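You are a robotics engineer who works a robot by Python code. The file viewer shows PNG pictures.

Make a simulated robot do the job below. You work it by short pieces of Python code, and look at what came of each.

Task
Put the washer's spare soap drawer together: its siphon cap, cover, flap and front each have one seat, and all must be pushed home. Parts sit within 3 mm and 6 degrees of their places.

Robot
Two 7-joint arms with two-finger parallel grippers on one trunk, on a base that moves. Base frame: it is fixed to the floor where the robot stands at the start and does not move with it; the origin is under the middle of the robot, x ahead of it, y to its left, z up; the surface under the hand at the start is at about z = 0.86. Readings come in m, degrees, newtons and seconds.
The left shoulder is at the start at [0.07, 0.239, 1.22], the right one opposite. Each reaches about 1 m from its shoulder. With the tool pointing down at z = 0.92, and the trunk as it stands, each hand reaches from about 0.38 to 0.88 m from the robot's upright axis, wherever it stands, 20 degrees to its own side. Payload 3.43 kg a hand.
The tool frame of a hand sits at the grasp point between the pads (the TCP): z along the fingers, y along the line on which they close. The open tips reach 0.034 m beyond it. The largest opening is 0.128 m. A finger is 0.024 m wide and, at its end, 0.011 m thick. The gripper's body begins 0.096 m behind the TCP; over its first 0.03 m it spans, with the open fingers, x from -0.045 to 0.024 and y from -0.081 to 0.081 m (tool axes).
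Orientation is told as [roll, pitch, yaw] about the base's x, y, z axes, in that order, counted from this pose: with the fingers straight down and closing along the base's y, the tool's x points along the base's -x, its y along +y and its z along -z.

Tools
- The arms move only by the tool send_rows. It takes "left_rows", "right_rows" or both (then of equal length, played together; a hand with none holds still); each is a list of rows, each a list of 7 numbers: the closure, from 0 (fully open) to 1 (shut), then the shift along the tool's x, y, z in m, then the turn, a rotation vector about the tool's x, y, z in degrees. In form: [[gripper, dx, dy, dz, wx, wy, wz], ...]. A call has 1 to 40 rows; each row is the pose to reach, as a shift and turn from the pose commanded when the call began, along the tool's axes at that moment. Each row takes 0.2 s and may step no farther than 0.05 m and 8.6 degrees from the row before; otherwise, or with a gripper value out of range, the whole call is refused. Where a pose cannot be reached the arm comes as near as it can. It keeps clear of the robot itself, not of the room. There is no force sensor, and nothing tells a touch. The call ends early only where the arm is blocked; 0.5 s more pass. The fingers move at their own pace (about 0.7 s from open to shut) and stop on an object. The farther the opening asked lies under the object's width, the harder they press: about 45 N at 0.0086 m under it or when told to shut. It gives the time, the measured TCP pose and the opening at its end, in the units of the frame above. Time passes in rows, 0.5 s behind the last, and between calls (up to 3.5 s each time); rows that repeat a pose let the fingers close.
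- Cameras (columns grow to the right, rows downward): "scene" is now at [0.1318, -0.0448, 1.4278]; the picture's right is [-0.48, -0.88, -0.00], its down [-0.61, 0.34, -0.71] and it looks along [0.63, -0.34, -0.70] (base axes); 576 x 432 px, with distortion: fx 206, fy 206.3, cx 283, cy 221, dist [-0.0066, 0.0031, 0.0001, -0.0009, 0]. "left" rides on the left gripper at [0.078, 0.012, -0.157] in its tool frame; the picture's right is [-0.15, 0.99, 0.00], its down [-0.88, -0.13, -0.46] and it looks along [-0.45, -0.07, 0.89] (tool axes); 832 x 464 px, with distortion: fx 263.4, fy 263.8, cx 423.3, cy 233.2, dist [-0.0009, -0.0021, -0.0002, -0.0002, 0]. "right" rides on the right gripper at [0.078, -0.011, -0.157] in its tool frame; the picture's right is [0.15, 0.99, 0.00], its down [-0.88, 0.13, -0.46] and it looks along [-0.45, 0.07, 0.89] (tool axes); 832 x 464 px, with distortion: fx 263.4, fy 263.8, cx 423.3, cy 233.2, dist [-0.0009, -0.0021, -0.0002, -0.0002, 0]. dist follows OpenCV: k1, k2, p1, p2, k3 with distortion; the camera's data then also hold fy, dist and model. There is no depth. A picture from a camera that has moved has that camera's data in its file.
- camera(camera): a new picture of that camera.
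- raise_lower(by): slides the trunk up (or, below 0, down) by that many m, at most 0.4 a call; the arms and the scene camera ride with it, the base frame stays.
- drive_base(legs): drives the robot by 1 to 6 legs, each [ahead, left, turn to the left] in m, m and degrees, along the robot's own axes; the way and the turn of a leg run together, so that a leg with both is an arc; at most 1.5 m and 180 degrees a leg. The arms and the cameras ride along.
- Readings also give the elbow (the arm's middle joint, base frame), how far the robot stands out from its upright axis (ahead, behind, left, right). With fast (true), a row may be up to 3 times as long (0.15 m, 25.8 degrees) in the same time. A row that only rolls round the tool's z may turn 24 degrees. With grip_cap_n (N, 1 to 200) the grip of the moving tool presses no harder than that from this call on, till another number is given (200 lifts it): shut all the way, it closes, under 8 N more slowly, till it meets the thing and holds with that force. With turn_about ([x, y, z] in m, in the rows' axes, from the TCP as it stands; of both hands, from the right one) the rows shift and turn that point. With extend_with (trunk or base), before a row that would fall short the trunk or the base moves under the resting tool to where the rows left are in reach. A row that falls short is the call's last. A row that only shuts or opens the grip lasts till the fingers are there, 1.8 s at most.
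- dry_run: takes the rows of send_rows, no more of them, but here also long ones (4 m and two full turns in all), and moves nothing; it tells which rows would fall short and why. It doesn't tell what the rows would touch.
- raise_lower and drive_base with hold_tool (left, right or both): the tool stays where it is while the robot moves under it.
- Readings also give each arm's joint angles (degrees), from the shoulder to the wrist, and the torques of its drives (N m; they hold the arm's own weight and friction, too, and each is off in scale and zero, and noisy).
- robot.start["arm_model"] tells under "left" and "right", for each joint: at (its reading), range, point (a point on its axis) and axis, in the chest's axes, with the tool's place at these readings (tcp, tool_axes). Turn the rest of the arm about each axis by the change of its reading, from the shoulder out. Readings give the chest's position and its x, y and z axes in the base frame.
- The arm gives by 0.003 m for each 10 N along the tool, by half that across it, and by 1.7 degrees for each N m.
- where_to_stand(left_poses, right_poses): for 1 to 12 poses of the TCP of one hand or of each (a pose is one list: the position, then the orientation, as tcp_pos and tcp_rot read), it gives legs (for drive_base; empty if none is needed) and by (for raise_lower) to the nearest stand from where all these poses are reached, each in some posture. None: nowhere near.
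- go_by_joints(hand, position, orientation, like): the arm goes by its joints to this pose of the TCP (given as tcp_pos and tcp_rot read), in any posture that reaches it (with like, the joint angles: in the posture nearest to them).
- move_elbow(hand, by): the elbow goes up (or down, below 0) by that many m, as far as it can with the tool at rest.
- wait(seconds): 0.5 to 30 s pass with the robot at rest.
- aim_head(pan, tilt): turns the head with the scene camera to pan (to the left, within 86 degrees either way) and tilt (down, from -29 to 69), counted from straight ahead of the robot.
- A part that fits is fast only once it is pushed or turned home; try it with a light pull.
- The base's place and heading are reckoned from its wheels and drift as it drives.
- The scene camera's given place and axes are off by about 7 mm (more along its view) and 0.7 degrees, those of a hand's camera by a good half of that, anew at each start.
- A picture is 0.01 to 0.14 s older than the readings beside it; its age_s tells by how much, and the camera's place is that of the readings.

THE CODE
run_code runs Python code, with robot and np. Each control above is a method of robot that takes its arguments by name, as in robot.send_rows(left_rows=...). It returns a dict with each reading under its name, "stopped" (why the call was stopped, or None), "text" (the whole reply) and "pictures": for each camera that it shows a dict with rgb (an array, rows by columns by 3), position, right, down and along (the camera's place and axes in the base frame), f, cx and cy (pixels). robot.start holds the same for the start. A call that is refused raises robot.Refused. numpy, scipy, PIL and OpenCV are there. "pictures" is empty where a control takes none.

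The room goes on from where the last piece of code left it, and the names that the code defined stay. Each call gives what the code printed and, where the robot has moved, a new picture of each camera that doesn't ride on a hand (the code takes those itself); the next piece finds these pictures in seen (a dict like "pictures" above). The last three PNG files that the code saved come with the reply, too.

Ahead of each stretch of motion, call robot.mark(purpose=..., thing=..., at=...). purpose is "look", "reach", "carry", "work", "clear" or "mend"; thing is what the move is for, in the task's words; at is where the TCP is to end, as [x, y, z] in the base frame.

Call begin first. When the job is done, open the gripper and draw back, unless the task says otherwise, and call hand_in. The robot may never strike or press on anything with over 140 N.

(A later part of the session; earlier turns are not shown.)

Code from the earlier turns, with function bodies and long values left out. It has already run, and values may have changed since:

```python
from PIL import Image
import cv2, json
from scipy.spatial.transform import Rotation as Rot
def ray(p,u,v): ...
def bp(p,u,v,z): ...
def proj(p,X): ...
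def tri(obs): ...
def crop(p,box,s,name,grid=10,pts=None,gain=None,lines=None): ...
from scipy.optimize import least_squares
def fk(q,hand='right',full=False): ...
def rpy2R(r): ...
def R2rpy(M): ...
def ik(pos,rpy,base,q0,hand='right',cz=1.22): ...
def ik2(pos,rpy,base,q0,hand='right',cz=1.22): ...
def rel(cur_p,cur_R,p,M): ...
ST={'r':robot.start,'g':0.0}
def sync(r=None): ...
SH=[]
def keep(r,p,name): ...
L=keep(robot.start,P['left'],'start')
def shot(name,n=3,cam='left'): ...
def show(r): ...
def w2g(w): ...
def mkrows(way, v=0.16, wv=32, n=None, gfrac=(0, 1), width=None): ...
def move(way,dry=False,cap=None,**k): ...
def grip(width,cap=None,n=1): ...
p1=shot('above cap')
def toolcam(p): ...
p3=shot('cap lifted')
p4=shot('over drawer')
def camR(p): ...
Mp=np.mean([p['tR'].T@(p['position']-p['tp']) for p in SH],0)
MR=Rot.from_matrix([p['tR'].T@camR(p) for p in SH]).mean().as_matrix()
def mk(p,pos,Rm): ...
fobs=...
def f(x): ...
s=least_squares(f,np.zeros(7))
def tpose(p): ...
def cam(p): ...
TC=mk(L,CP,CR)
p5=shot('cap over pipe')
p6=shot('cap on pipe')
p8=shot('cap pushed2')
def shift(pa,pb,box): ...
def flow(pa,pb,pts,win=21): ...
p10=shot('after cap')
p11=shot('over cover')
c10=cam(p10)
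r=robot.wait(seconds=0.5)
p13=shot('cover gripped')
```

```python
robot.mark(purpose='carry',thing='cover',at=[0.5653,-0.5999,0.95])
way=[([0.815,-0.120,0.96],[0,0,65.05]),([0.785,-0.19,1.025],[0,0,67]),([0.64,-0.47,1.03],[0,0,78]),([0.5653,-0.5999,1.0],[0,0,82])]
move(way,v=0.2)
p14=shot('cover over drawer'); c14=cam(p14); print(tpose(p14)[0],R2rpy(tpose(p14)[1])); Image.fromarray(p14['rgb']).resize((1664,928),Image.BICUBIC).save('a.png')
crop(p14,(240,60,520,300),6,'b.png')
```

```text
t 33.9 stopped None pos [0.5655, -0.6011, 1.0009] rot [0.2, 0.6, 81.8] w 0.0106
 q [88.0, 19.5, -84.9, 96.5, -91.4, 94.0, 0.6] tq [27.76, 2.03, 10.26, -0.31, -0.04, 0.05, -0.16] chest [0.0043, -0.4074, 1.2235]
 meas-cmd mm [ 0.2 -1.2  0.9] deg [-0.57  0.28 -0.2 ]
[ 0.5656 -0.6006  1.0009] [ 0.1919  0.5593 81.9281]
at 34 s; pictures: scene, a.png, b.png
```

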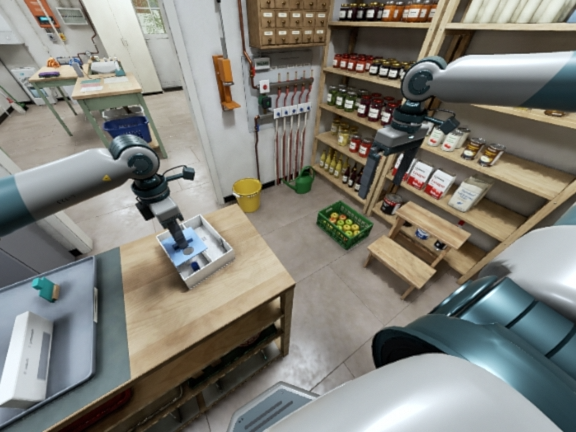

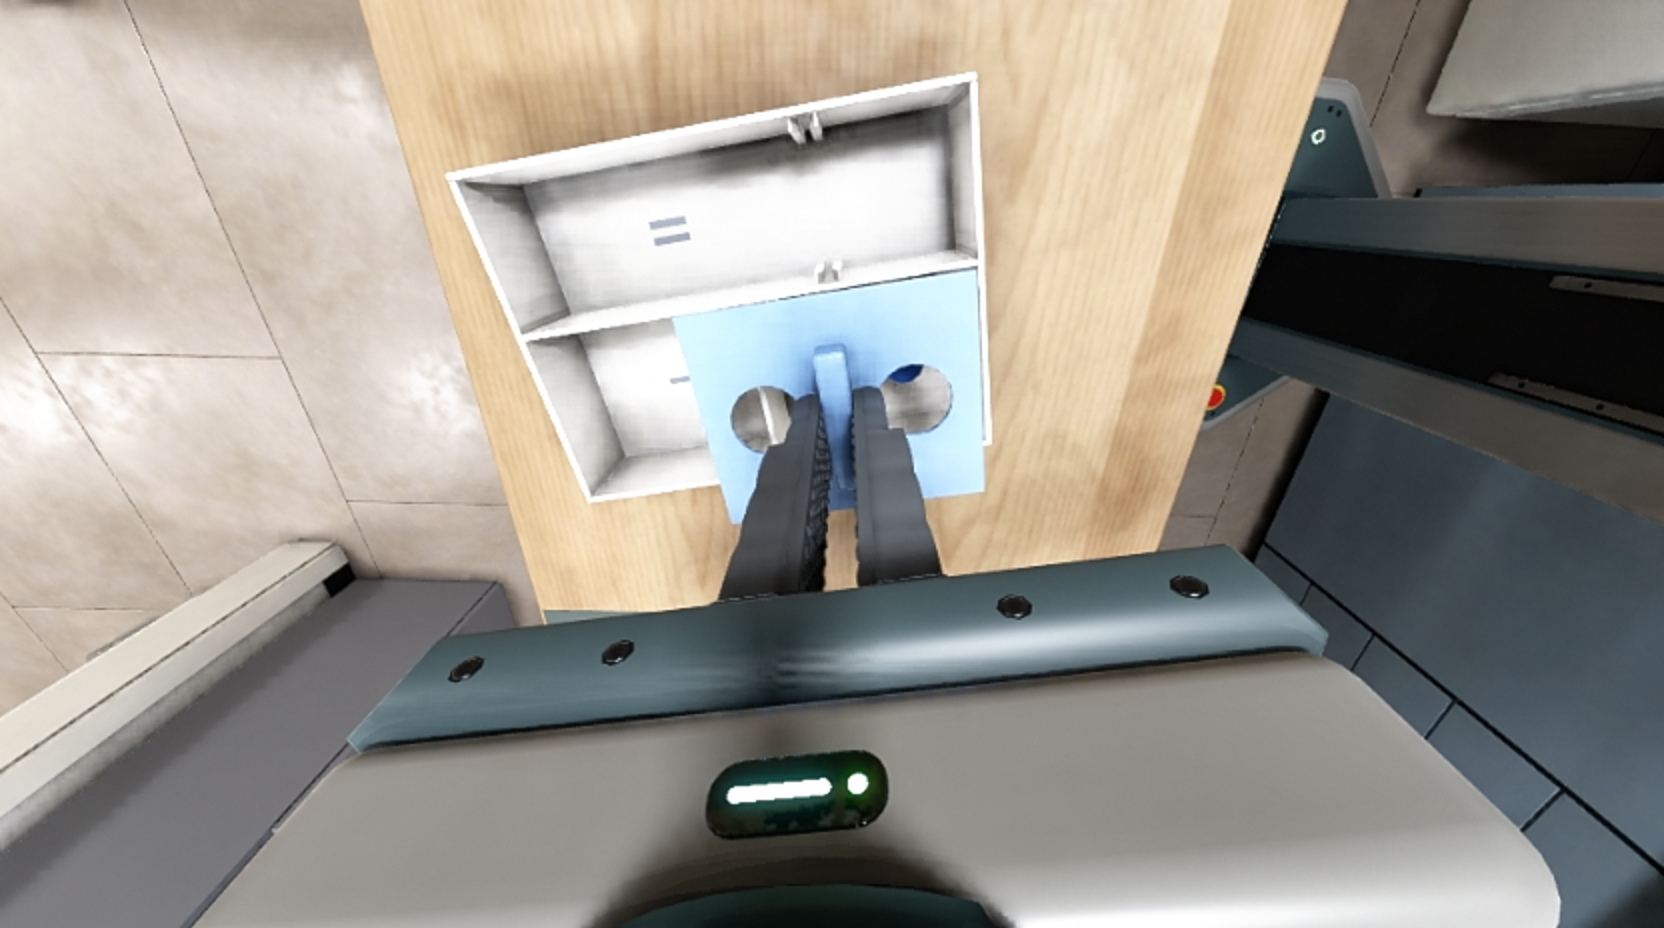

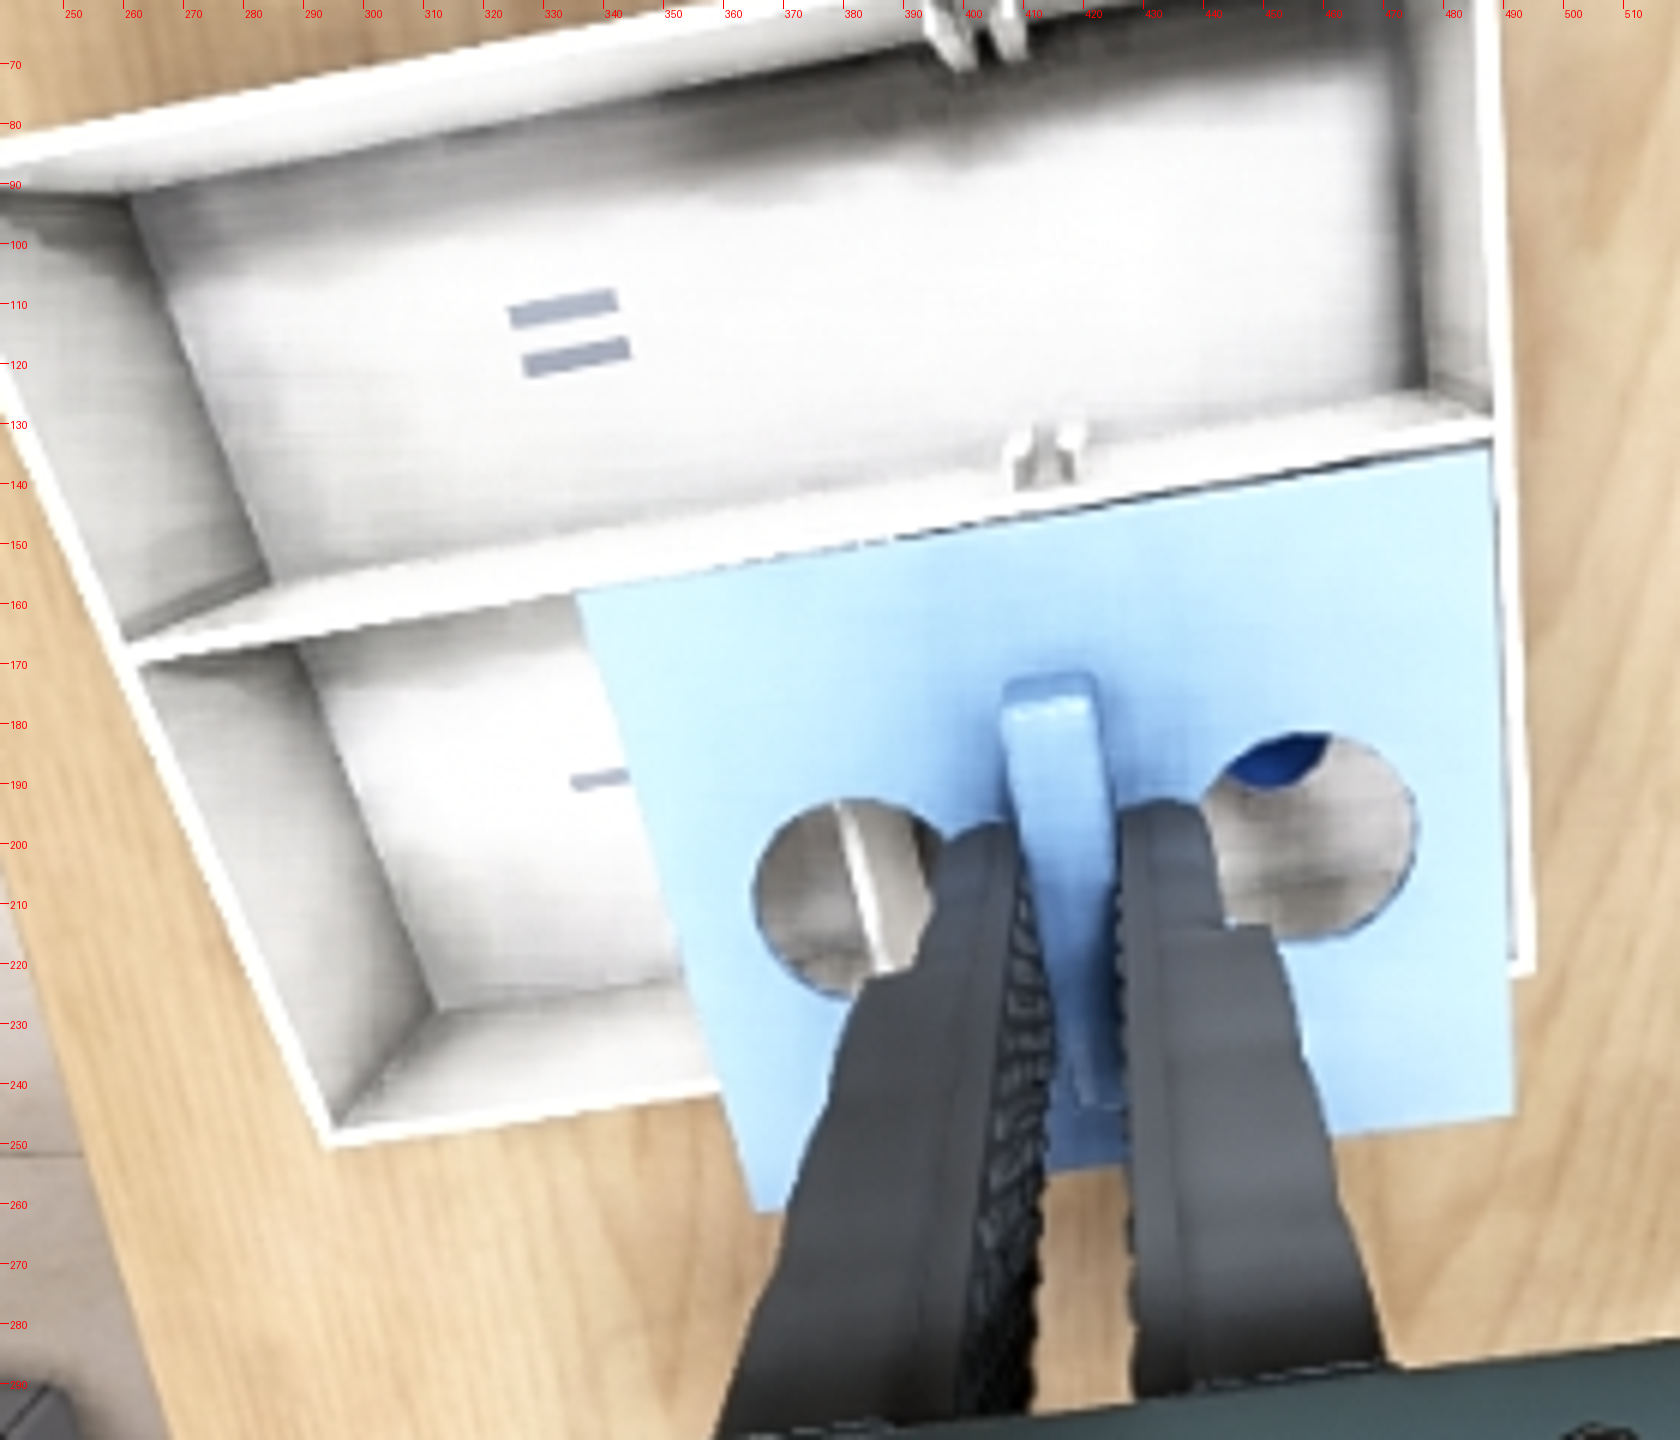

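```python
from scipy.ndimage import map_coordinates, gaussian_filter
def fproj(c,X):
    X=np.atleast_2d(X)-c['position']; z=X@c['along']; x=X@c['right']/z; y=X@c['down']/z
    k1,k2,q1,q2,k3=c['dist']; r2=x*x+y*y; s=1+k1*r2+k2*r2*r2
    return np.stack([c['f']*(x*s+2*q1*x*y+q2*(r2+2*x*x))+c['cx'],c['fy']*(y*s+q1*(r2+2*y*y)+2*q2*x*y)+c['cy']],1)
def Rz(a): return Rot.from_euler('z',a,degrees=True).as_matrix()
def dsegs(d):
    Lx,W,t,vd,td,uc,tc=d
    # (a,b,outward dir from the bright rim)
    S_=[((.006,0),(Lx-.006,0),(0,-1)),((.006,W),(Lx-.006,W),(0,1)),((0,.006),(0,W-.006),(-1,0)),((Lx,.006),(Lx,W-.006),(1,0)),
        ((.01,t),(.055,t),(0,1)),((.085,t),(Lx-.01,t),(0,1)),((.01,W-t),(uc-.006,W-t),(0,-1)),((uc+.006,W-t),(Lx-.01,W-t),(0,-1)),
        ((t,.008),(t,vd-.006),(1,0)),((t,vd+.006),(t,W-.008),(1,0)),((Lx-t,.008),(Lx-t,vd-.006),(-1,0)),((Lx-t,vd+.006),(Lx-t,W-.008),(-1,0)),
        ((.01,vd-td/2),(.055,vd-td/2),(0,-1)),((.085,vd-td/2),(Lx-.01,vd-td/2),(0,-1)),((.01,vd+td/2),(uc-.006,vd+td/2),(0,1)),((uc+.006,vd+td/2),(Lx-.01,vd+td/2),(0,1)),
        ((uc-tc/2,vd+.006),(uc-tc/2,W-.008),(-1,0)),((uc+tc/2,vd+.006),(uc+tc/2,W-.008),(1,0))]
    return np.array([[list(a)+[0],list(b)+[0],list(n)+[0]] for a,b,n in S_],float)
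def edge_find(img,uv,n,rad=2.5,ok=None,minG=12):
    s=np.arange(-rad-1,rad+1.01,.25); pts=uv[:,None,:]+s[None,:,None]*n[:,None,:]
    tg=np.stack([-n[:,1],n[:,0]],1)
    I=np.mean([map_coordinates(img,[pts[...,1]+k*tg[:,None,1],pts[...,0]+k*tg[:,None,0]],order=1,mode='nearest') for k in (-1,0,1)],0)
    G=(I[:,:-4]-I[:,4:]); sc=s[2:-2]   # bright inside -> positive
    out=np.zeros(len(uv)); gd=np.zeros(len(uv),bool)
    for i in range(len(uv)):
        j=np.argmax(G[i]); 
        if G[i,j]<minG or j<3 or j>len(sc)-4: continue
        w=np.clip(G[i,max(0,j-4):j+5]-0.4*G[i,j],0,None); out[i]=(w*sc[max(0,j-4):j+5]).sum()/w.sum(); gd[i]=True
    q=uv+out[:,None]*n
    gd&=(q[:,0]>3)&(q[:,0]<img.shape[1]-4)&(q[:,1]>3)&(q[:,1]<img.shape[0]-4)
    if ok is not None: gd&=ok[np.clip(q[:,1].round().astype(int),0,img.shape[0]-1),np.clip(q[:,0].round().astype(int),0,img.shape[1]-1)]
    return q,gd
def okmask(p,extra=None):
    a=p['rgb'].astype(int); m=np.zeros(a.shape[:2],np.uint8)
    w=p['w']/2
    for sg in (-1,1):
        X=[[x,sg*(w+y),z] for x in(-.013,.013) for y,z in [(0,.035),(.012,.035),(0,-.09),(.028,-.09),(.02,.0)]]
        cv2.fillConvexPoly(m,cv2.convexHull(fproj(TC,np.array(X)).astype(np.int32)),1)
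    cv2.fillPoly(m,[np.array([[170,370],[220,314],[615,269],[668,315],[800,463],[90,463]])],1)
    m|=((a[...,2]-a[...,0]>35)|((a[...,1]-a[...,0]>35))).astype(np.uint8)
    if extra is not None:
        for e in extra: cv2.fillPoly(m,[np.array(e,np.int32)],1)
    return cv2.dilate(m,np.ones((7,7),np.uint8))==0
def camx(p,mount,err):
    t,Rm=p['pose']; Rm=Rot.from_rotvec(err[3:],degrees=True).as_matrix()@Rm; t=t+err[:3]/1000
    return mk(p,t+Rm@(Mp+mount[:3]/1000),Rm@Rot.from_rotvec(mount[3:6],degrees=True).as_matrix()@MR)
def dworld(pose,X): return X@Rz(pose[3]).T+pose[:3]
for p in SH: p['pose']=tpose(p)
mount=s.x[:6].copy(); dims=np.array([.22,.16,.003,.0695,.0025,.111,.0025])
for u,v in [(342.6,122.3),(358,225.5),(433,225),(272.2,123),(433.5,121)]:
    print(Rz(8)@(bp(c10,u,v,.911)-bp(c10,268.3,119.3,.911)))
def fit_drawer(pics,groups,poses0,iters=4,mount0=None,dims0=None,fix=False,verbose=True):
    nG=len(poses0); nP=len(pics)
    x=np.r_[mount if mount0 is None else mount0,(dims if dims0 is None else dims0)*1000,0.3,np.array(poses0).ravel()*np.tile([1000,1000,1000,1],nG),np.zeros(6*nP)]
    x0=x.copy()
    def un(x): return x[:6],x[6:13]/1000,x[13],x[14:14+4*nG].reshape(nG,4)/[1000,1000,1000,1],x[14+4*nG:].reshape(nP,6)
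    for it in range(iters):
        m,d,bl,ps,er=un(x); obs=[]
        for k,p in enumerate(pics):
            c=camx(p,m,er[k]); img=p['rgb'][...,2].astype(float); ok=p.get('ok'); 
            if ok is None: ok=okmask(p)
            o=[]
            for si,(a,b,n) in enumerate(dsegs(d)):
                ab=fproj(c,dworld(ps[groups[k]],np.array([a,b]))); N=max(3,int(np.linalg.norm(ab[1]-ab[0])/3)); f_=np.linspace(0,1,N)
                X=a+f_[:,None]*(b-a); uv=fproj(c,dworld(ps[groups[k]],X)); tg=(ab[1]-ab[0])/np.linalg.norm(ab[1]-ab[0]); nn=np.array([-tg[1],tg[0]])
                if nn@(fproj(c,dworld(ps[groups[k]],X[:1]+n*.001))[0]-uv[0])<0: nn=-nn
                nn=np.tile(nn,(N,1)); q,gd=edge_find(img,uv,nn,rad=4 if it==0 else 2,ok=ok,minG=18)
                if it==0 and si>3: continue
                o+=[(si,f_[i],*q[i],*nn[i]) for i in np.where(gd)[0]]
            obs.append(np.array(o))
        def res(x,parts=False):
            m,d,bl,ps,er=un(x); Sg=dsegs(d); out=[]
            for k,p in enumerate(pics):
                o=obs[k]; si=o[:,0].astype(int); X=Sg[si,0]+o[:,1:2]*(Sg[si,1]-Sg[si,0])
                e=((fproj(camx(p,m,er[k]),dworld(ps[groups[k]],X))-o[:,2:4])*o[:,4:6]).sum(1)+bl
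                out.append(e)
            if parts: return out
            e=np.concatenate(out)/0.5; e=np.sign(e)*np.sqrt(2*(np.sqrt(1+e*e*2)-1)/2)
            Xf=np.array([o[0] for o in fobs]); Xf[:,0]*=.963
            fe=(fproj(mk(L,Mp+m[:3]/1000,Rot.from_rotvec(m[3:],degrees=True).as_matrix()@MR),Xf)-[o[1] for o in fobs]).ravel()/0.7
            pri=[m[:3]/3,m[3:]/.35,(x[6:13]-x0[6:13])/5,[(bl-.3)/.3],(er[:,:3]/.5).ravel(),(er[:,3:]/.07).ravel(),fe,(ps[1:,2]-ps[0,2])*1000/.3]
            if fix: pri+=[(x[:13]-x0[:13])*100]
            return np.concatenate([e]+pri)
        sol=least_squares(res,x); x=sol.x
    m,d,bl,ps,er=un(x)
    if verbose:
        print('mount',m,'dims',d*1000,'bloat',bl); print(ps)
        for p,e,r_ in zip(pics,er,res(x,True)): print(p['name'],np.round(e,2),len(r_),round(float(np.median(abs(r_))),2))
    return m,d,ps,er
p14['ok']=okmask(p14,[[(335,157),(488,134),(492,246),(365,262)]])
A0=[.4806,-.7026,.911,-8.0]
pics=[p4,p5,p6,p8,p10,p14]
m,d,ps,er=fit_drawer(pics,[0,0,0,0,1,1],[A0,A0])
def draw_drawer(p,c,d,pose,box,s,name,extra=[]):
    crop(p,box,s,name,lines=[fproj(c,dworld(pose,np.linspace(a,b,6))) for a,b,n in dsegs(d)]+extra)
draw_drawer(p14,camx(p14,m,er[-1]),d,ps[1],(210,25,510,270),5,'a.png')
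draw_drawer(p10,camx(p10,m,er[-2]),d,ps[1],(250,100,460,310),6,'b.png')
```

```text
[0.003  0.0695 0.    ]
[0.1109 0.0711 0.    ]
[0.1107 0.156  0.    ]
[0.0032 0.0028 0.    ]
[0.0023 0.1552 0.    ]
mount [-1.411   1.8034 -2.9192 -0.0695  0.036   0.0527] dims [217.8425 158.4617   2.5309  68.7015   2.5333 110.3824   2.2655] bloat 0.3421212817174927
[[ 0.4806 -0.7022  0.9128 -7.7807]
 [ 0.4813 -0.7022  0.9128 -7.6154]]
over drawer [-0.63  0.13  0.05 -0.    0.02  0.1 ] 284 0.1
cap over pipe [-0.1   0.33  0.15 -0.    0.01  0.05] 189 0.1
cap on pipe [ 0.23 -0.62 -0.05  0.   -0.01 -0.06] 218 0.12
cap pushed2 [ 0.5   0.15 -0.01  0.01 -0.01 -0.08] 229 0.1
after cap [-0.36  0.08  0.04 -0.01  0.02  0.  ] 284 0.12
cover over drawer [ 0.36 -0.08 -0.17  0.02 -0.02 -0.01] 343 0.14
at 34 s; pictures: a.png, b.png
```

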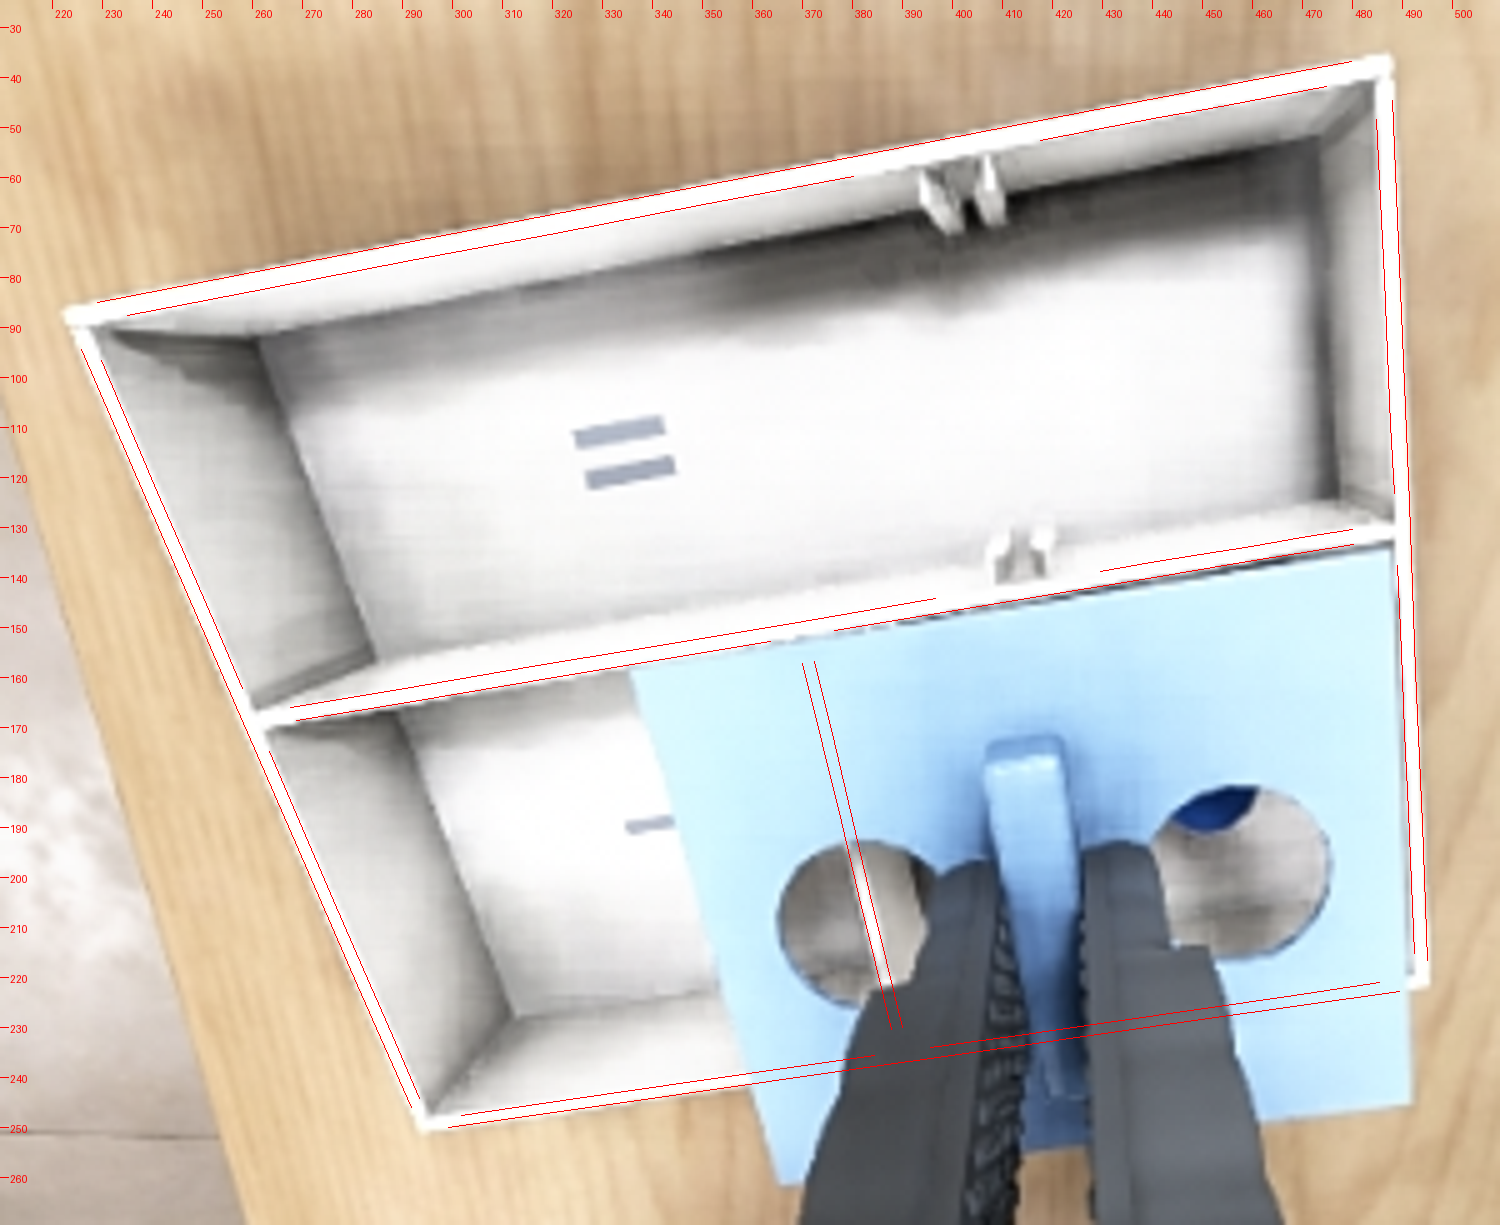

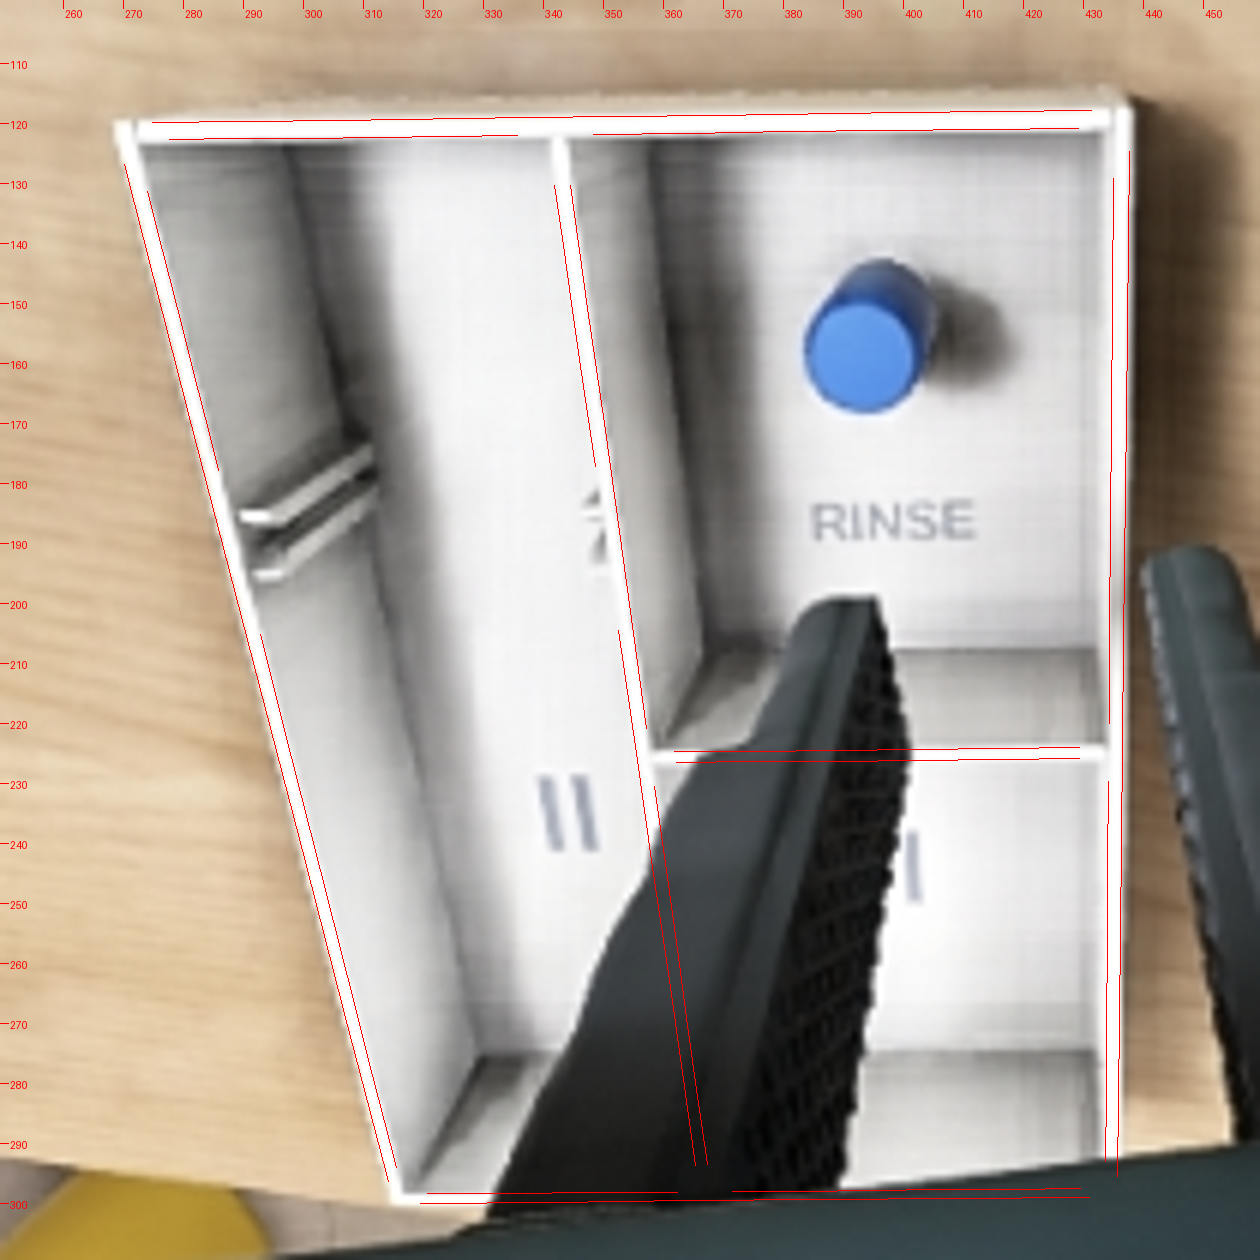

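```python
mount=m.copy(); dims=d.copy(); DP=ps[1].copy()
CP=Mp+mount[:3]/1000; CR=Rot.from_rotvec(mount[3:],degrees=True).as_matrix()@MR; TC=mk(L,CP,CR)
def fingermask(p):
    m=np.zeros(p['rgb'].shape[:2],np.uint8); w=p['w']/2
    for sg in (-1,1):
        X=[[x,sg*(w+y),z] for x in(-.013,.013) for y,z in [(0,.035),(.012,.035),(0,-.09),(.028,-.09),(.02,.0)]]
        cv2.fillConvexPoly(m,cv2.convexHull(fproj(TC,np.array(X)).astype(np.int32)),1)
    cv2.fillPoly(m,[np.array([[170,370],[220,314],[615,269],[668,315],[800,463],[90,463]])],1)
    return cv2.dilate(m,np.ones((5,5),np.uint8))==0
def fit_rect(p,c,x0,size,img,flat=False):
    a,b=size[0]/2,size[1]/2; segs=np.array([[(-a,-b,0),(a,-b,0),(0,-1,0)],[(-a,b,0),(a,b,0),(0,1,0)],[(-a,-b,0),(-a,b,0),(-1,0,0)],[(a,-b,0),(a,b,0),(1,0,0)]])
    x=np.array(x0,float); ok=fingermask(p)
    W=lambda x,X:X@Rot.from_rotvec(x[3:],degrees=True).as_matrix().T+x[:3]/1000
    for it in range(4):
        Xs=[];Q=[];Ns=[]
        for A_,B_,n in segs:
            X=A_+np.linspace(.04,.96,40)[:,None]*(B_-A_); uv=fproj(c,W(x,X)); tg=uv[-1]-uv[0]; tg/=np.linalg.norm(tg); nn=np.array([-tg[1],tg[0]])
            if nn@(fproj(c,W(x,X[:1]+n*.001))[0]-uv[0])<0: nn=-nn
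            nn=np.tile(nn,(40,1)); q,gd=edge_find(img,uv,nn,rad=5 if it==0 else 2,ok=ok,minG=8); Xs.append(X[gd]);Q.append(q[gd]);Ns.append(nn[gd])
        Xs,Q,Ns=map(np.concatenate,(Xs,Q,Ns))
        f=lambda x:np.r_[((fproj(c,W(x,Xs))-Q)*Ns).sum(1)+.15,x[3:5]*(10 if flat else 0)]
        so=least_squares(f,x,loss='soft_l1',f_scale=.3); x=so.x
    print(x,len(Xs),np.median(abs(so.fun))); return x
xa=fit_rect(p13,TC,[0,0,38,0,0,0],(.091,.1116),p13['rgb'][...,2].astype(float))
xb=fit_rect(p14,TC,xa,(.091,.1116),p14['rgb'][...,2].astype(float)-p14['rgb'][...,0])
print(flow(p13,p14,[(457,182),(365,208),(414,177)],win=11))
def tposex(p,e):
    t,Rm=p['pose']; return t+e[:3]/1000,Rot.from_rotvec(e[3:],degrees=True).as_matrix()@Rm
t14,R14=tposex(p14,er[-1]); print(t14,R2rpy(R14))
ctr=dworld(DP,np.array([.05585,.11295,0])); print('cell centre',ctr,'cover now',t14+R14@xa[:3]/1000)
```

```text
[ 1.6996 -0.0323 38.0005  0.4675 -0.2988  0.1146] 116 0.09028345436025566
[ 2.9027  3.1745 32.649   4.7773 -1.7162  0.1513] 101 0.1487200887462681
[[-0.31 -0.11]
 [ 0.72 -0.43]
 [-0.77 -0.1 ]]
[ 0.5659 -0.6007  1.0008] [ 0.1794  0.5395 81.9196]
cell centre [ 0.5516 -0.5977  0.9128] cover now [ 0.5656 -0.6027  0.9628]
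at 34 s; pictures: none, as the robot has not moved
```

```python
def correct(t_now,R_now,t_want,R_want):
    # commanded pose that gives the wanted one, taking the present offset along
    return ST['p']+(t_want-t_now), R2rpy(R_want@R_now.T@ST['R'])
def locate(p,pose0):
    m_,d_,ps_,er_=fit_drawer([p],[0],[pose0],iters=3,fix=True,verbose=False)
    t,Rm=tposex(p,er_[0]); print('drawer',ps_[0],'err',np.round(er_[0],2),'tool',t,R2rpy(Rm)); return ps_[0],t,Rm,camx(p,m_,er_[0])
Rw=rpy2R([0.1,0.15,DP[3]+90+0.11]); tw=ctr-Rw@xa[:3]/1000; print(tw); tw[2]=0.966
pc,rc=correct(t14,R14,tw,Rw); print(pc,rc)
move([(pc+[0.002,0,0.012],rc),(pc,rc)],v=0.06)
p15=shot('cover near'); p15['pose']=tpose(p15); p15['ok']=okmask(p15,[[(335,157),(488,134),(492,246),(365,262)]])
D15,t15,R15,c15=locate(p15,DP)
print('cover - cell',t15+R15@xa[:3]/1000-dworld(D15,np.array([.05585,.11295,0])))
draw_drawer(p15,c15,dims,D15,(170,10,520,290),4,'a.png')
```

```text
[ 0.5519 -0.5959  0.9508]
[ 0.5512 -0.5951  0.9652] [-0.0799 -0.3893 82.5758]
t 35.1 stopped None pos [0.553, -0.5948, 0.9662] rot [-0.2, 0.0, 82.4] w 0.0106
 q [85.4, 20.0, -86.7, 99.5, -94.3, 92.3, 3.5] tq [26.8, 2.31, 9.31, -0.02, -0.13, -0.15, -0.1] chest [0.0043, -0.4074, 1.2235]
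 meas-cmd mm [1.8 0.3 1. ] deg [-0.4  -0.07 -0.18]
drawer [ 0.4819 -0.7014  0.9128 -7.6362] err [ 0.   -0.    0.    0.01  0.02  0.  ] tool [ 0.5529 -0.5942  0.9664] [-0.1635  0.0089 82.3941]
cover - cell [0.0006 0.001  0.0157]
at 35 s; pictures: scene, a.png
```

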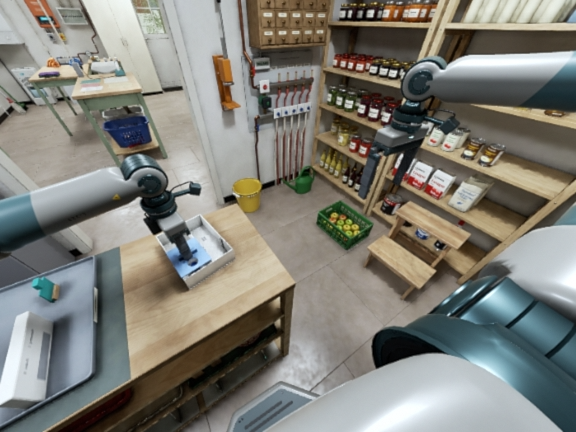

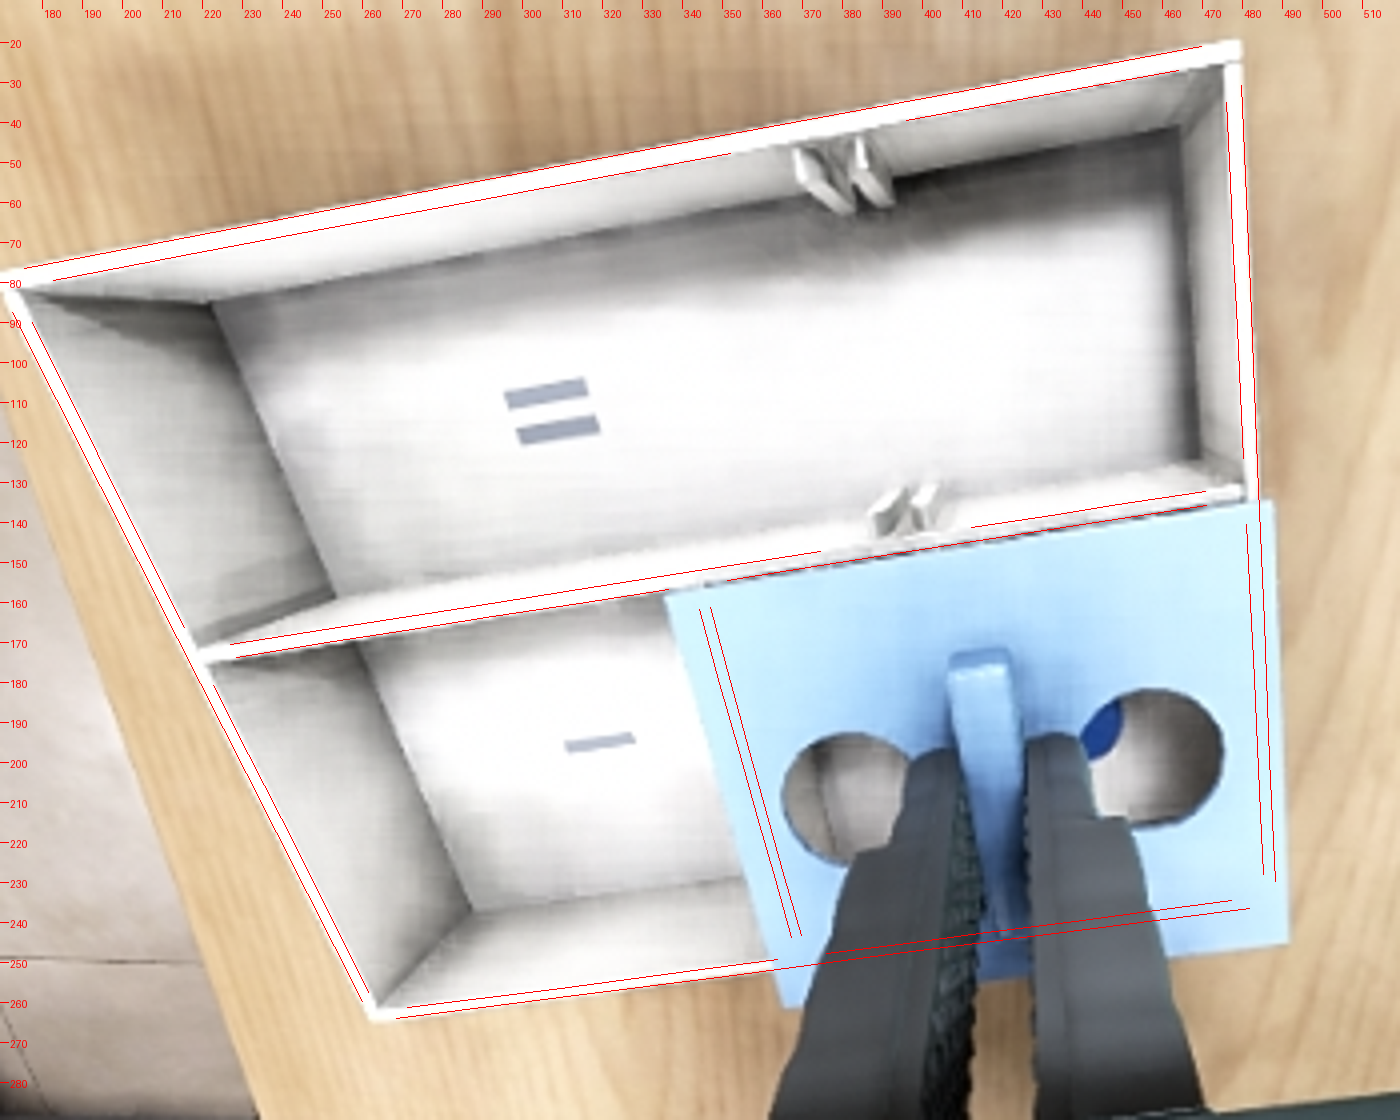

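```python
rc2=rc+[0.2,0.1,0.05]; pc2=ST['p']+[-0.0006,-0.001,0]
move([([pc2[0],pc2[1],0.961],rc2),([pc2[0],pc2[1],0.9485],rc2)],v=0.02)
p16=shot('cover in'); p16['pose']=tpose(p16); p16['ok']=okmask(p16,[[(335,157),(488,134),(492,246),(365,262)]])
D16,t16,R16,c16=locate(p16,DP)
xb=fit_rect(p16,TC,xa,(.091,.1116),p16['rgb'][...,2].astype(float)) if 0 else xa
print(flow(p13,p16,[(457,182),(365,208),(414,177)],win=11))
print('cover - cell',t16+R16@xa[:3]/1000-dworld(D16,np.array([.05585,.11295,0])))
crop(p16,(310,110,520,290),7,'a.png')
```

```text
t 36.5 stopped None pos [0.5526, -0.5953, 0.9547] rot [0.0, 0.3, 82.8] w 0.0106
 q [84.3, 19.8, -87.1, 99.1, -95.3, 91.4, 3.8] tq [21.62, 0.49, 6.15, -0.54, -0.18, -0.29, -0.14] chest [0.0034, -0.4068, 1.2232]
 meas-cmd mm [2.  0.8 6.2] deg [-0.6  -0.04  0.17]
drawer [ 0.4819 -0.7019  0.9128 -7.6512] err [ 0.   -0.    0.    0.02  0.01  0.  ] tool [ 0.5524 -0.5958  0.9542] [ 0.0133  0.2652 82.8297]
[[ 0.38 -0.1 ]
 [ 0.68  0.56]
 [-0.14  0.02]]
cover - cell [-0.0001 -0.0003  0.0035]
at 37 s; pictures: scene, a.png
```

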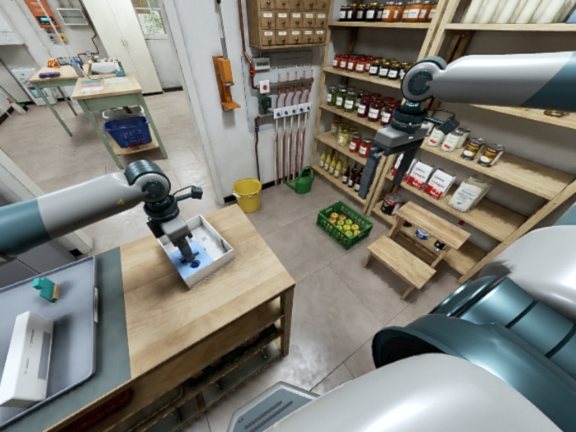

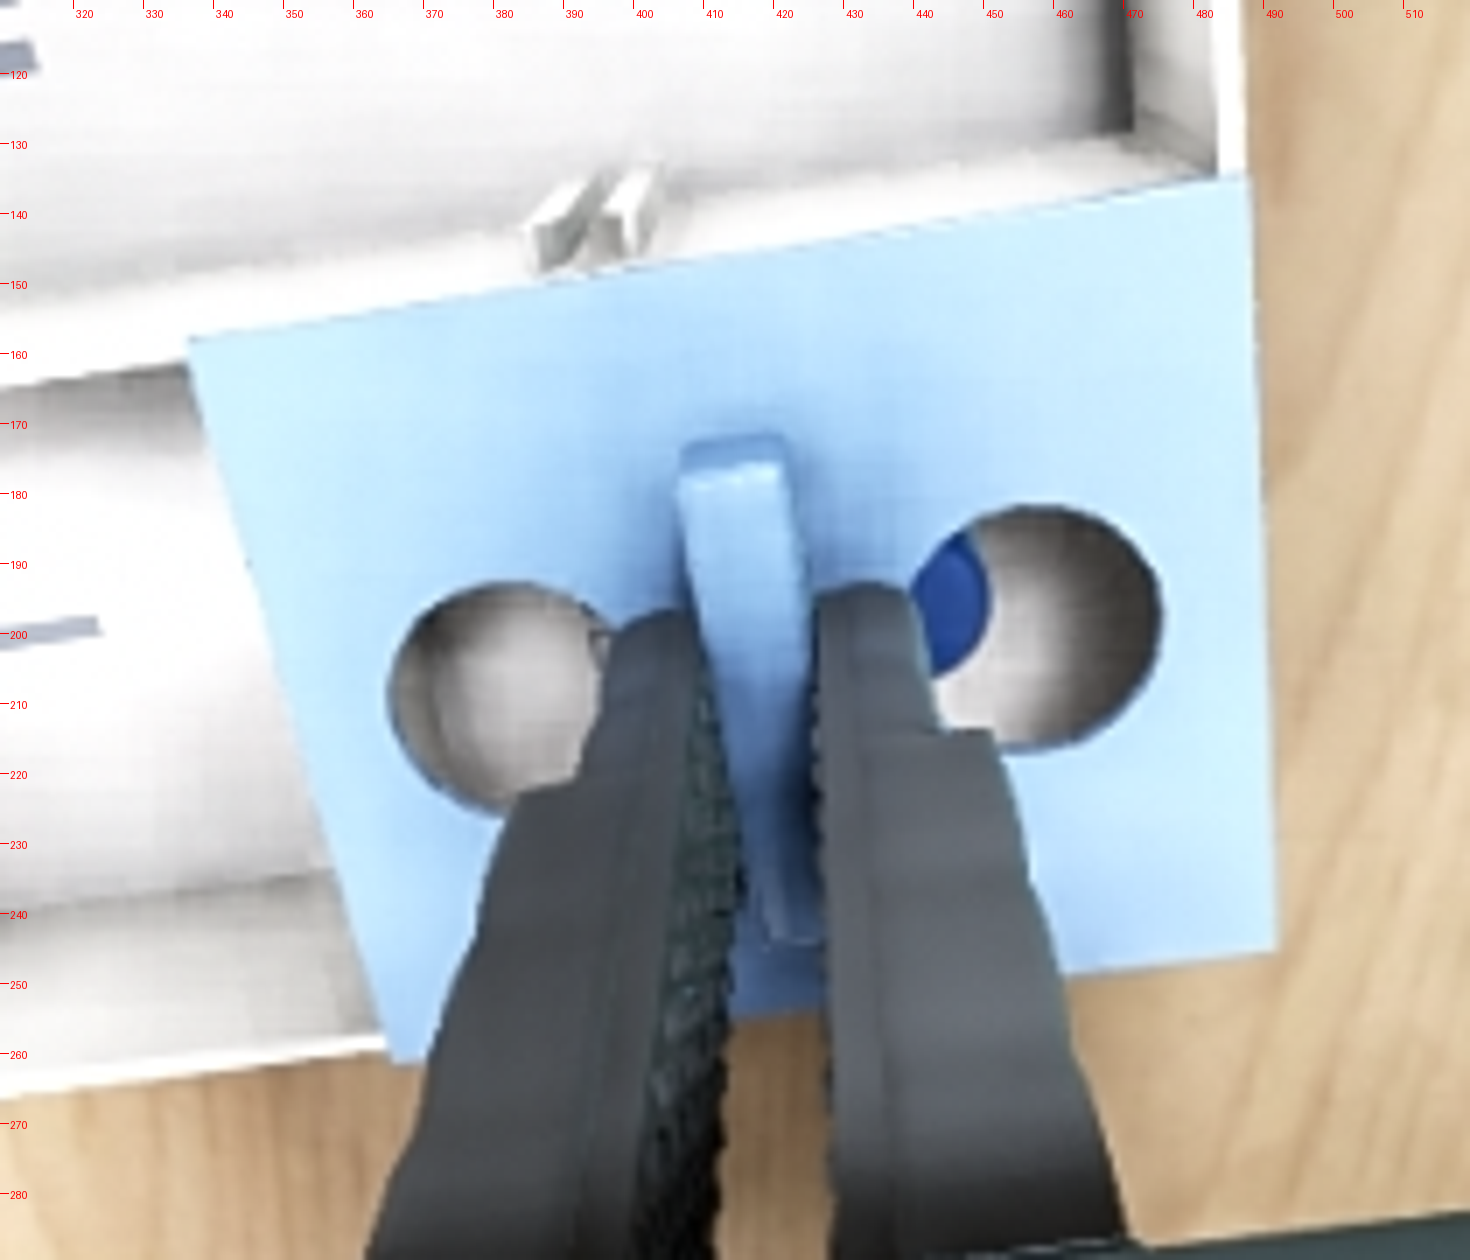

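```python
robot.mark(purpose='work',thing='cover',at=[0.5524,-0.5958,0.953])
move([([pc2[0],pc2[1],0.9385],rc2)],v=0.02)
p17=shot('cover pressed'); p17['pose']=tpose(p17); p17['ok']=p16['ok']
D17,t17,R17,c17=locate(p17,DP)
print('cover - cell',t17+R17@xa[:3]/1000-dworld(D17,np.array([.05585,.11295,0])))
pts=[(483,15),(152,80),(200,180),(252,270),(290,112),(336,158),(490,245),(457,182)]
print(flow(p16,p17,pts))
Image.fromarray(p17['rgb']).resize((1664,928),Image.BICUBIC).save('a.png')
```

```text
t 37.5 stopped None pos [0.5526, -0.5953, 0.9546] rot [-0.1, 0.3, 82.8] w 0.0106
 q [84.1, 19.7, -87.1, 98.6, -95.4, 91.3, 3.4] tq [11.88, 0.67, -0.36, -1.69, -0.9, -0.94, -0.21] chest [0.0024, -0.4049, 1.2234]
 meas-cmd mm [ 2.   0.8 16.1] deg [-0.61 -0.14  0.17]
drawer [ 0.4819 -0.7019  0.9127 -7.6503] err [ 0.   -0.    0.    0.03  0.01  0.  ] tool [ 0.5523 -0.5957  0.9541] [-0.0772  0.263  82.8274]
cover - cell [-0.0001 -0.0003  0.0034]
[[-0.08 -0.  ]
 [ 0.32  0.07]
 [ 0.18 -0.13]
 [ 0.14 -0.2 ]
 [-0.02 -0.02]
 [ 0.11  0.  ]
 [ 0.03 -0.44]
 [ 0.17 -0.06]]
at 38 s; pictures: scene, a.png
```

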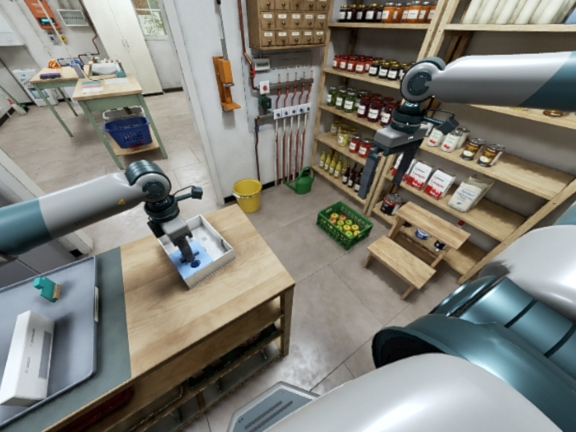

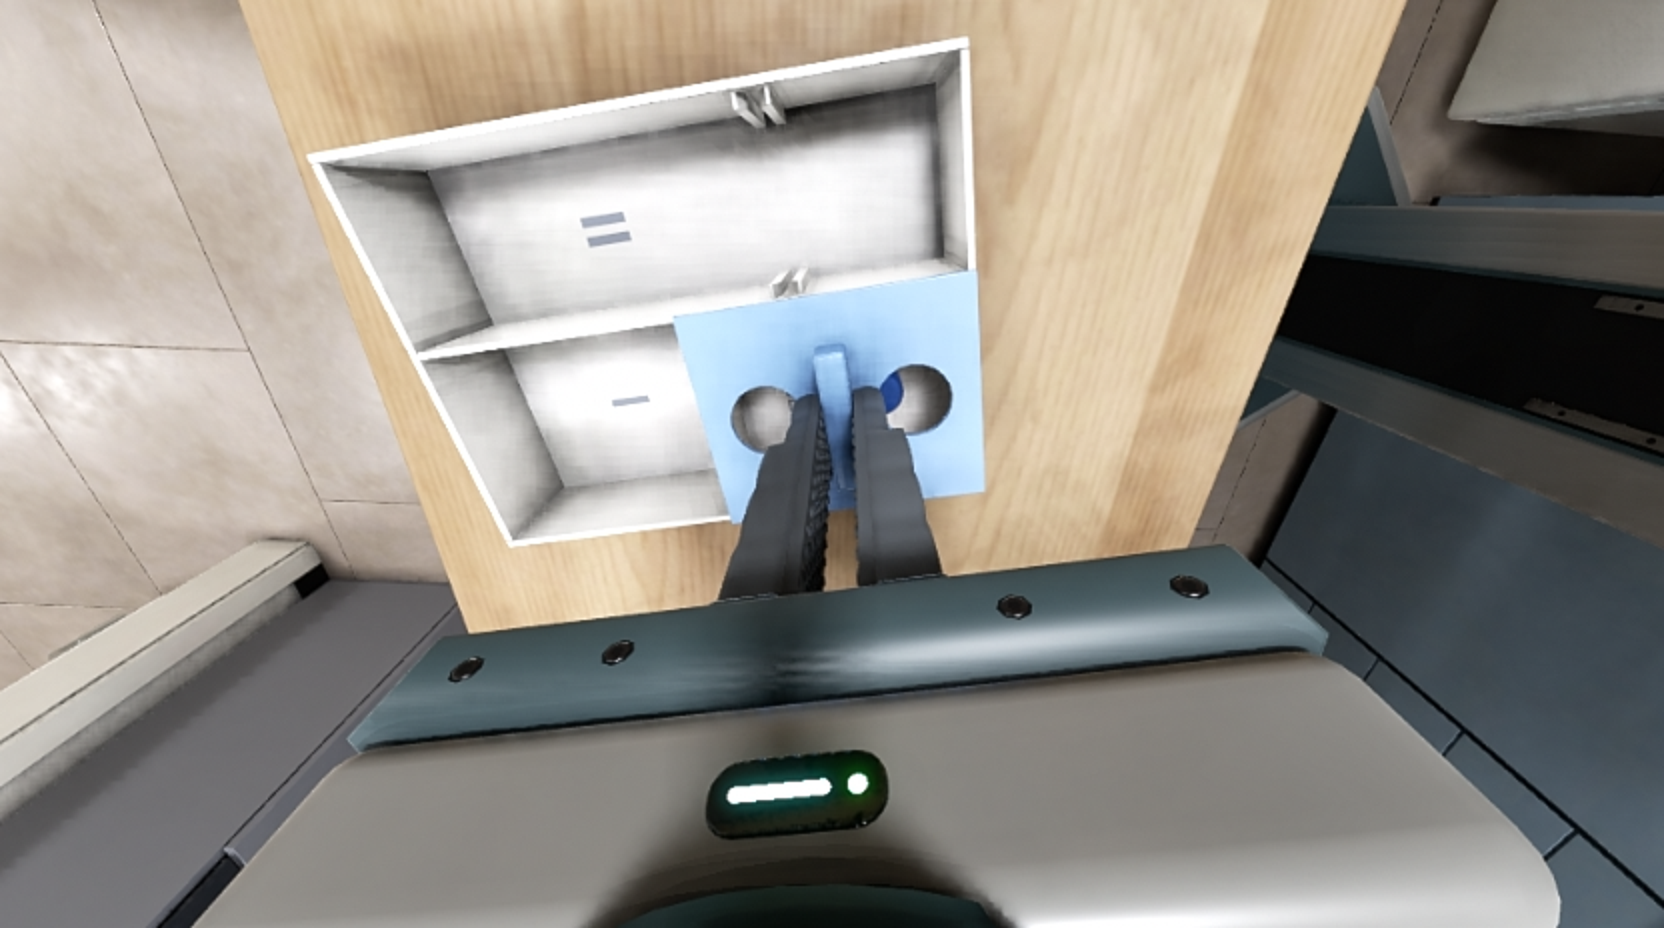

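```python
move([([pc2[0],pc2[1],0.9578],rc2)],v=0.035)
p18=shot('cover pull'); print(tpose(p18)[0])
print(flow(p17,p18,pts+[(130,40),(690,20)]))
```

```text
t 38.9 stopped None pos [0.5515, -0.5972, 0.9577] rot [0.4, -0.2, 82.7] w 0.0106
 q [84.7, 19.7, -86.9, 98.9, -94.6, 92.1, 3.7] tq [29.62, 1.46, 11.33, 0.22, -0.09, -0.14, -0.14] chest [0.0058, -0.4069, 1.2239]
 meas-cmd mm [ 0.9 -1.1 -0.1] deg [-0.05  0.29  0.08]
[ 0.5517 -0.5959  0.9579]
[[ -0.02  -0.02]
 [  0.37   0.05]
 [  0.16  -0.07]
 [ -0.03  -0.16]
 [ -0.14  -0.05]
 [  0.15  -0.09]
 [ -0.69  -0.34]
 [ -0.08  -0.02]
 [ 35.03 123.8 ]
 [ -4.95  -1.83]]
at 39 s; pictures: scene
```

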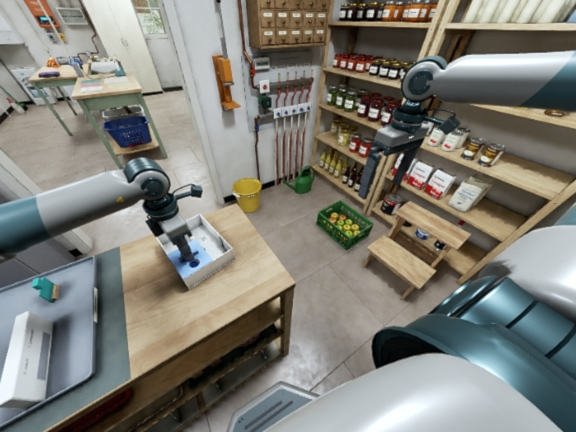

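```python
def cam(p):
    t,Rm=tpose(p); return mk(p,t+Rm@CP,Rm@CR)
c4=cam(p4); c1=cam(p1); c3=cam(p3)
# drift between the two stands from the cover's corner
print(bp(c3,317.5,256.3,.873),bp(cam(p11),475.5,116.3,.873),bp(c4,820,189.5,.873))
dr=bp(cam(p11),475.5,116.3,.873)-bp(c3,317.5,256.3,.873)
c1d=dict(c1); c1d['position']=c1['position']+dr
for nm,a,b in [('plate near top',(157.7,300.5),(729.5,237.8)),('plate far top',(159,338),(703.8,280)),('tab near R',(136.7,325),(732.5,260)),('tab near L',(148,328),(741.5,260)),('tab far R',(138,340),(722.5,277)),('tab far L',(148.5,342.3),(731,277.3)),('bottom near',(191,276),(694,222.5))]:
    print(nm,tri([(c1d,*a),(c4,*b)]))
```

```text
[ 0.7496 -0.1255  0.873 ] [ 0.7466 -0.1352  0.873 ] [ 0.7447 -0.1417  0.873 ]
plate near top (array([ 0.7552, -0.2819,  0.9105]), [array([ 0.2, -0.6]), array([0.3, 0.5])])
plate far top (array([ 0.8159, -0.3017,  0.911 ]), [array([ 0.2, -0.6]), array([0.4, 0.5])])
tab near R (array([ 0.7728, -0.2932,  0.9301]), [array([ 0.4, -1. ]), array([0.6, 0.8])])
tab near L (array([ 0.7761, -0.2825,  0.9301]), [array([ 0.4, -1.1]), array([0.6, 0.8])])
tab far R (array([ 0.7961, -0.3004,  0.9308]), [array([ 0.3, -0.8]), array([0.5, 0.7])])
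tab far L (array([ 0.7992, -0.2903,  0.9308]), [array([ 0.2, -0.5]), array([0.3, 0.4])])
bottom near (array([ 0.7568, -0.2823,  0.8628]), [array([ 0.2, -0.7]), array([0.3, 0.6])])
at 39 s; pictures: none, as the robot has not moved
```

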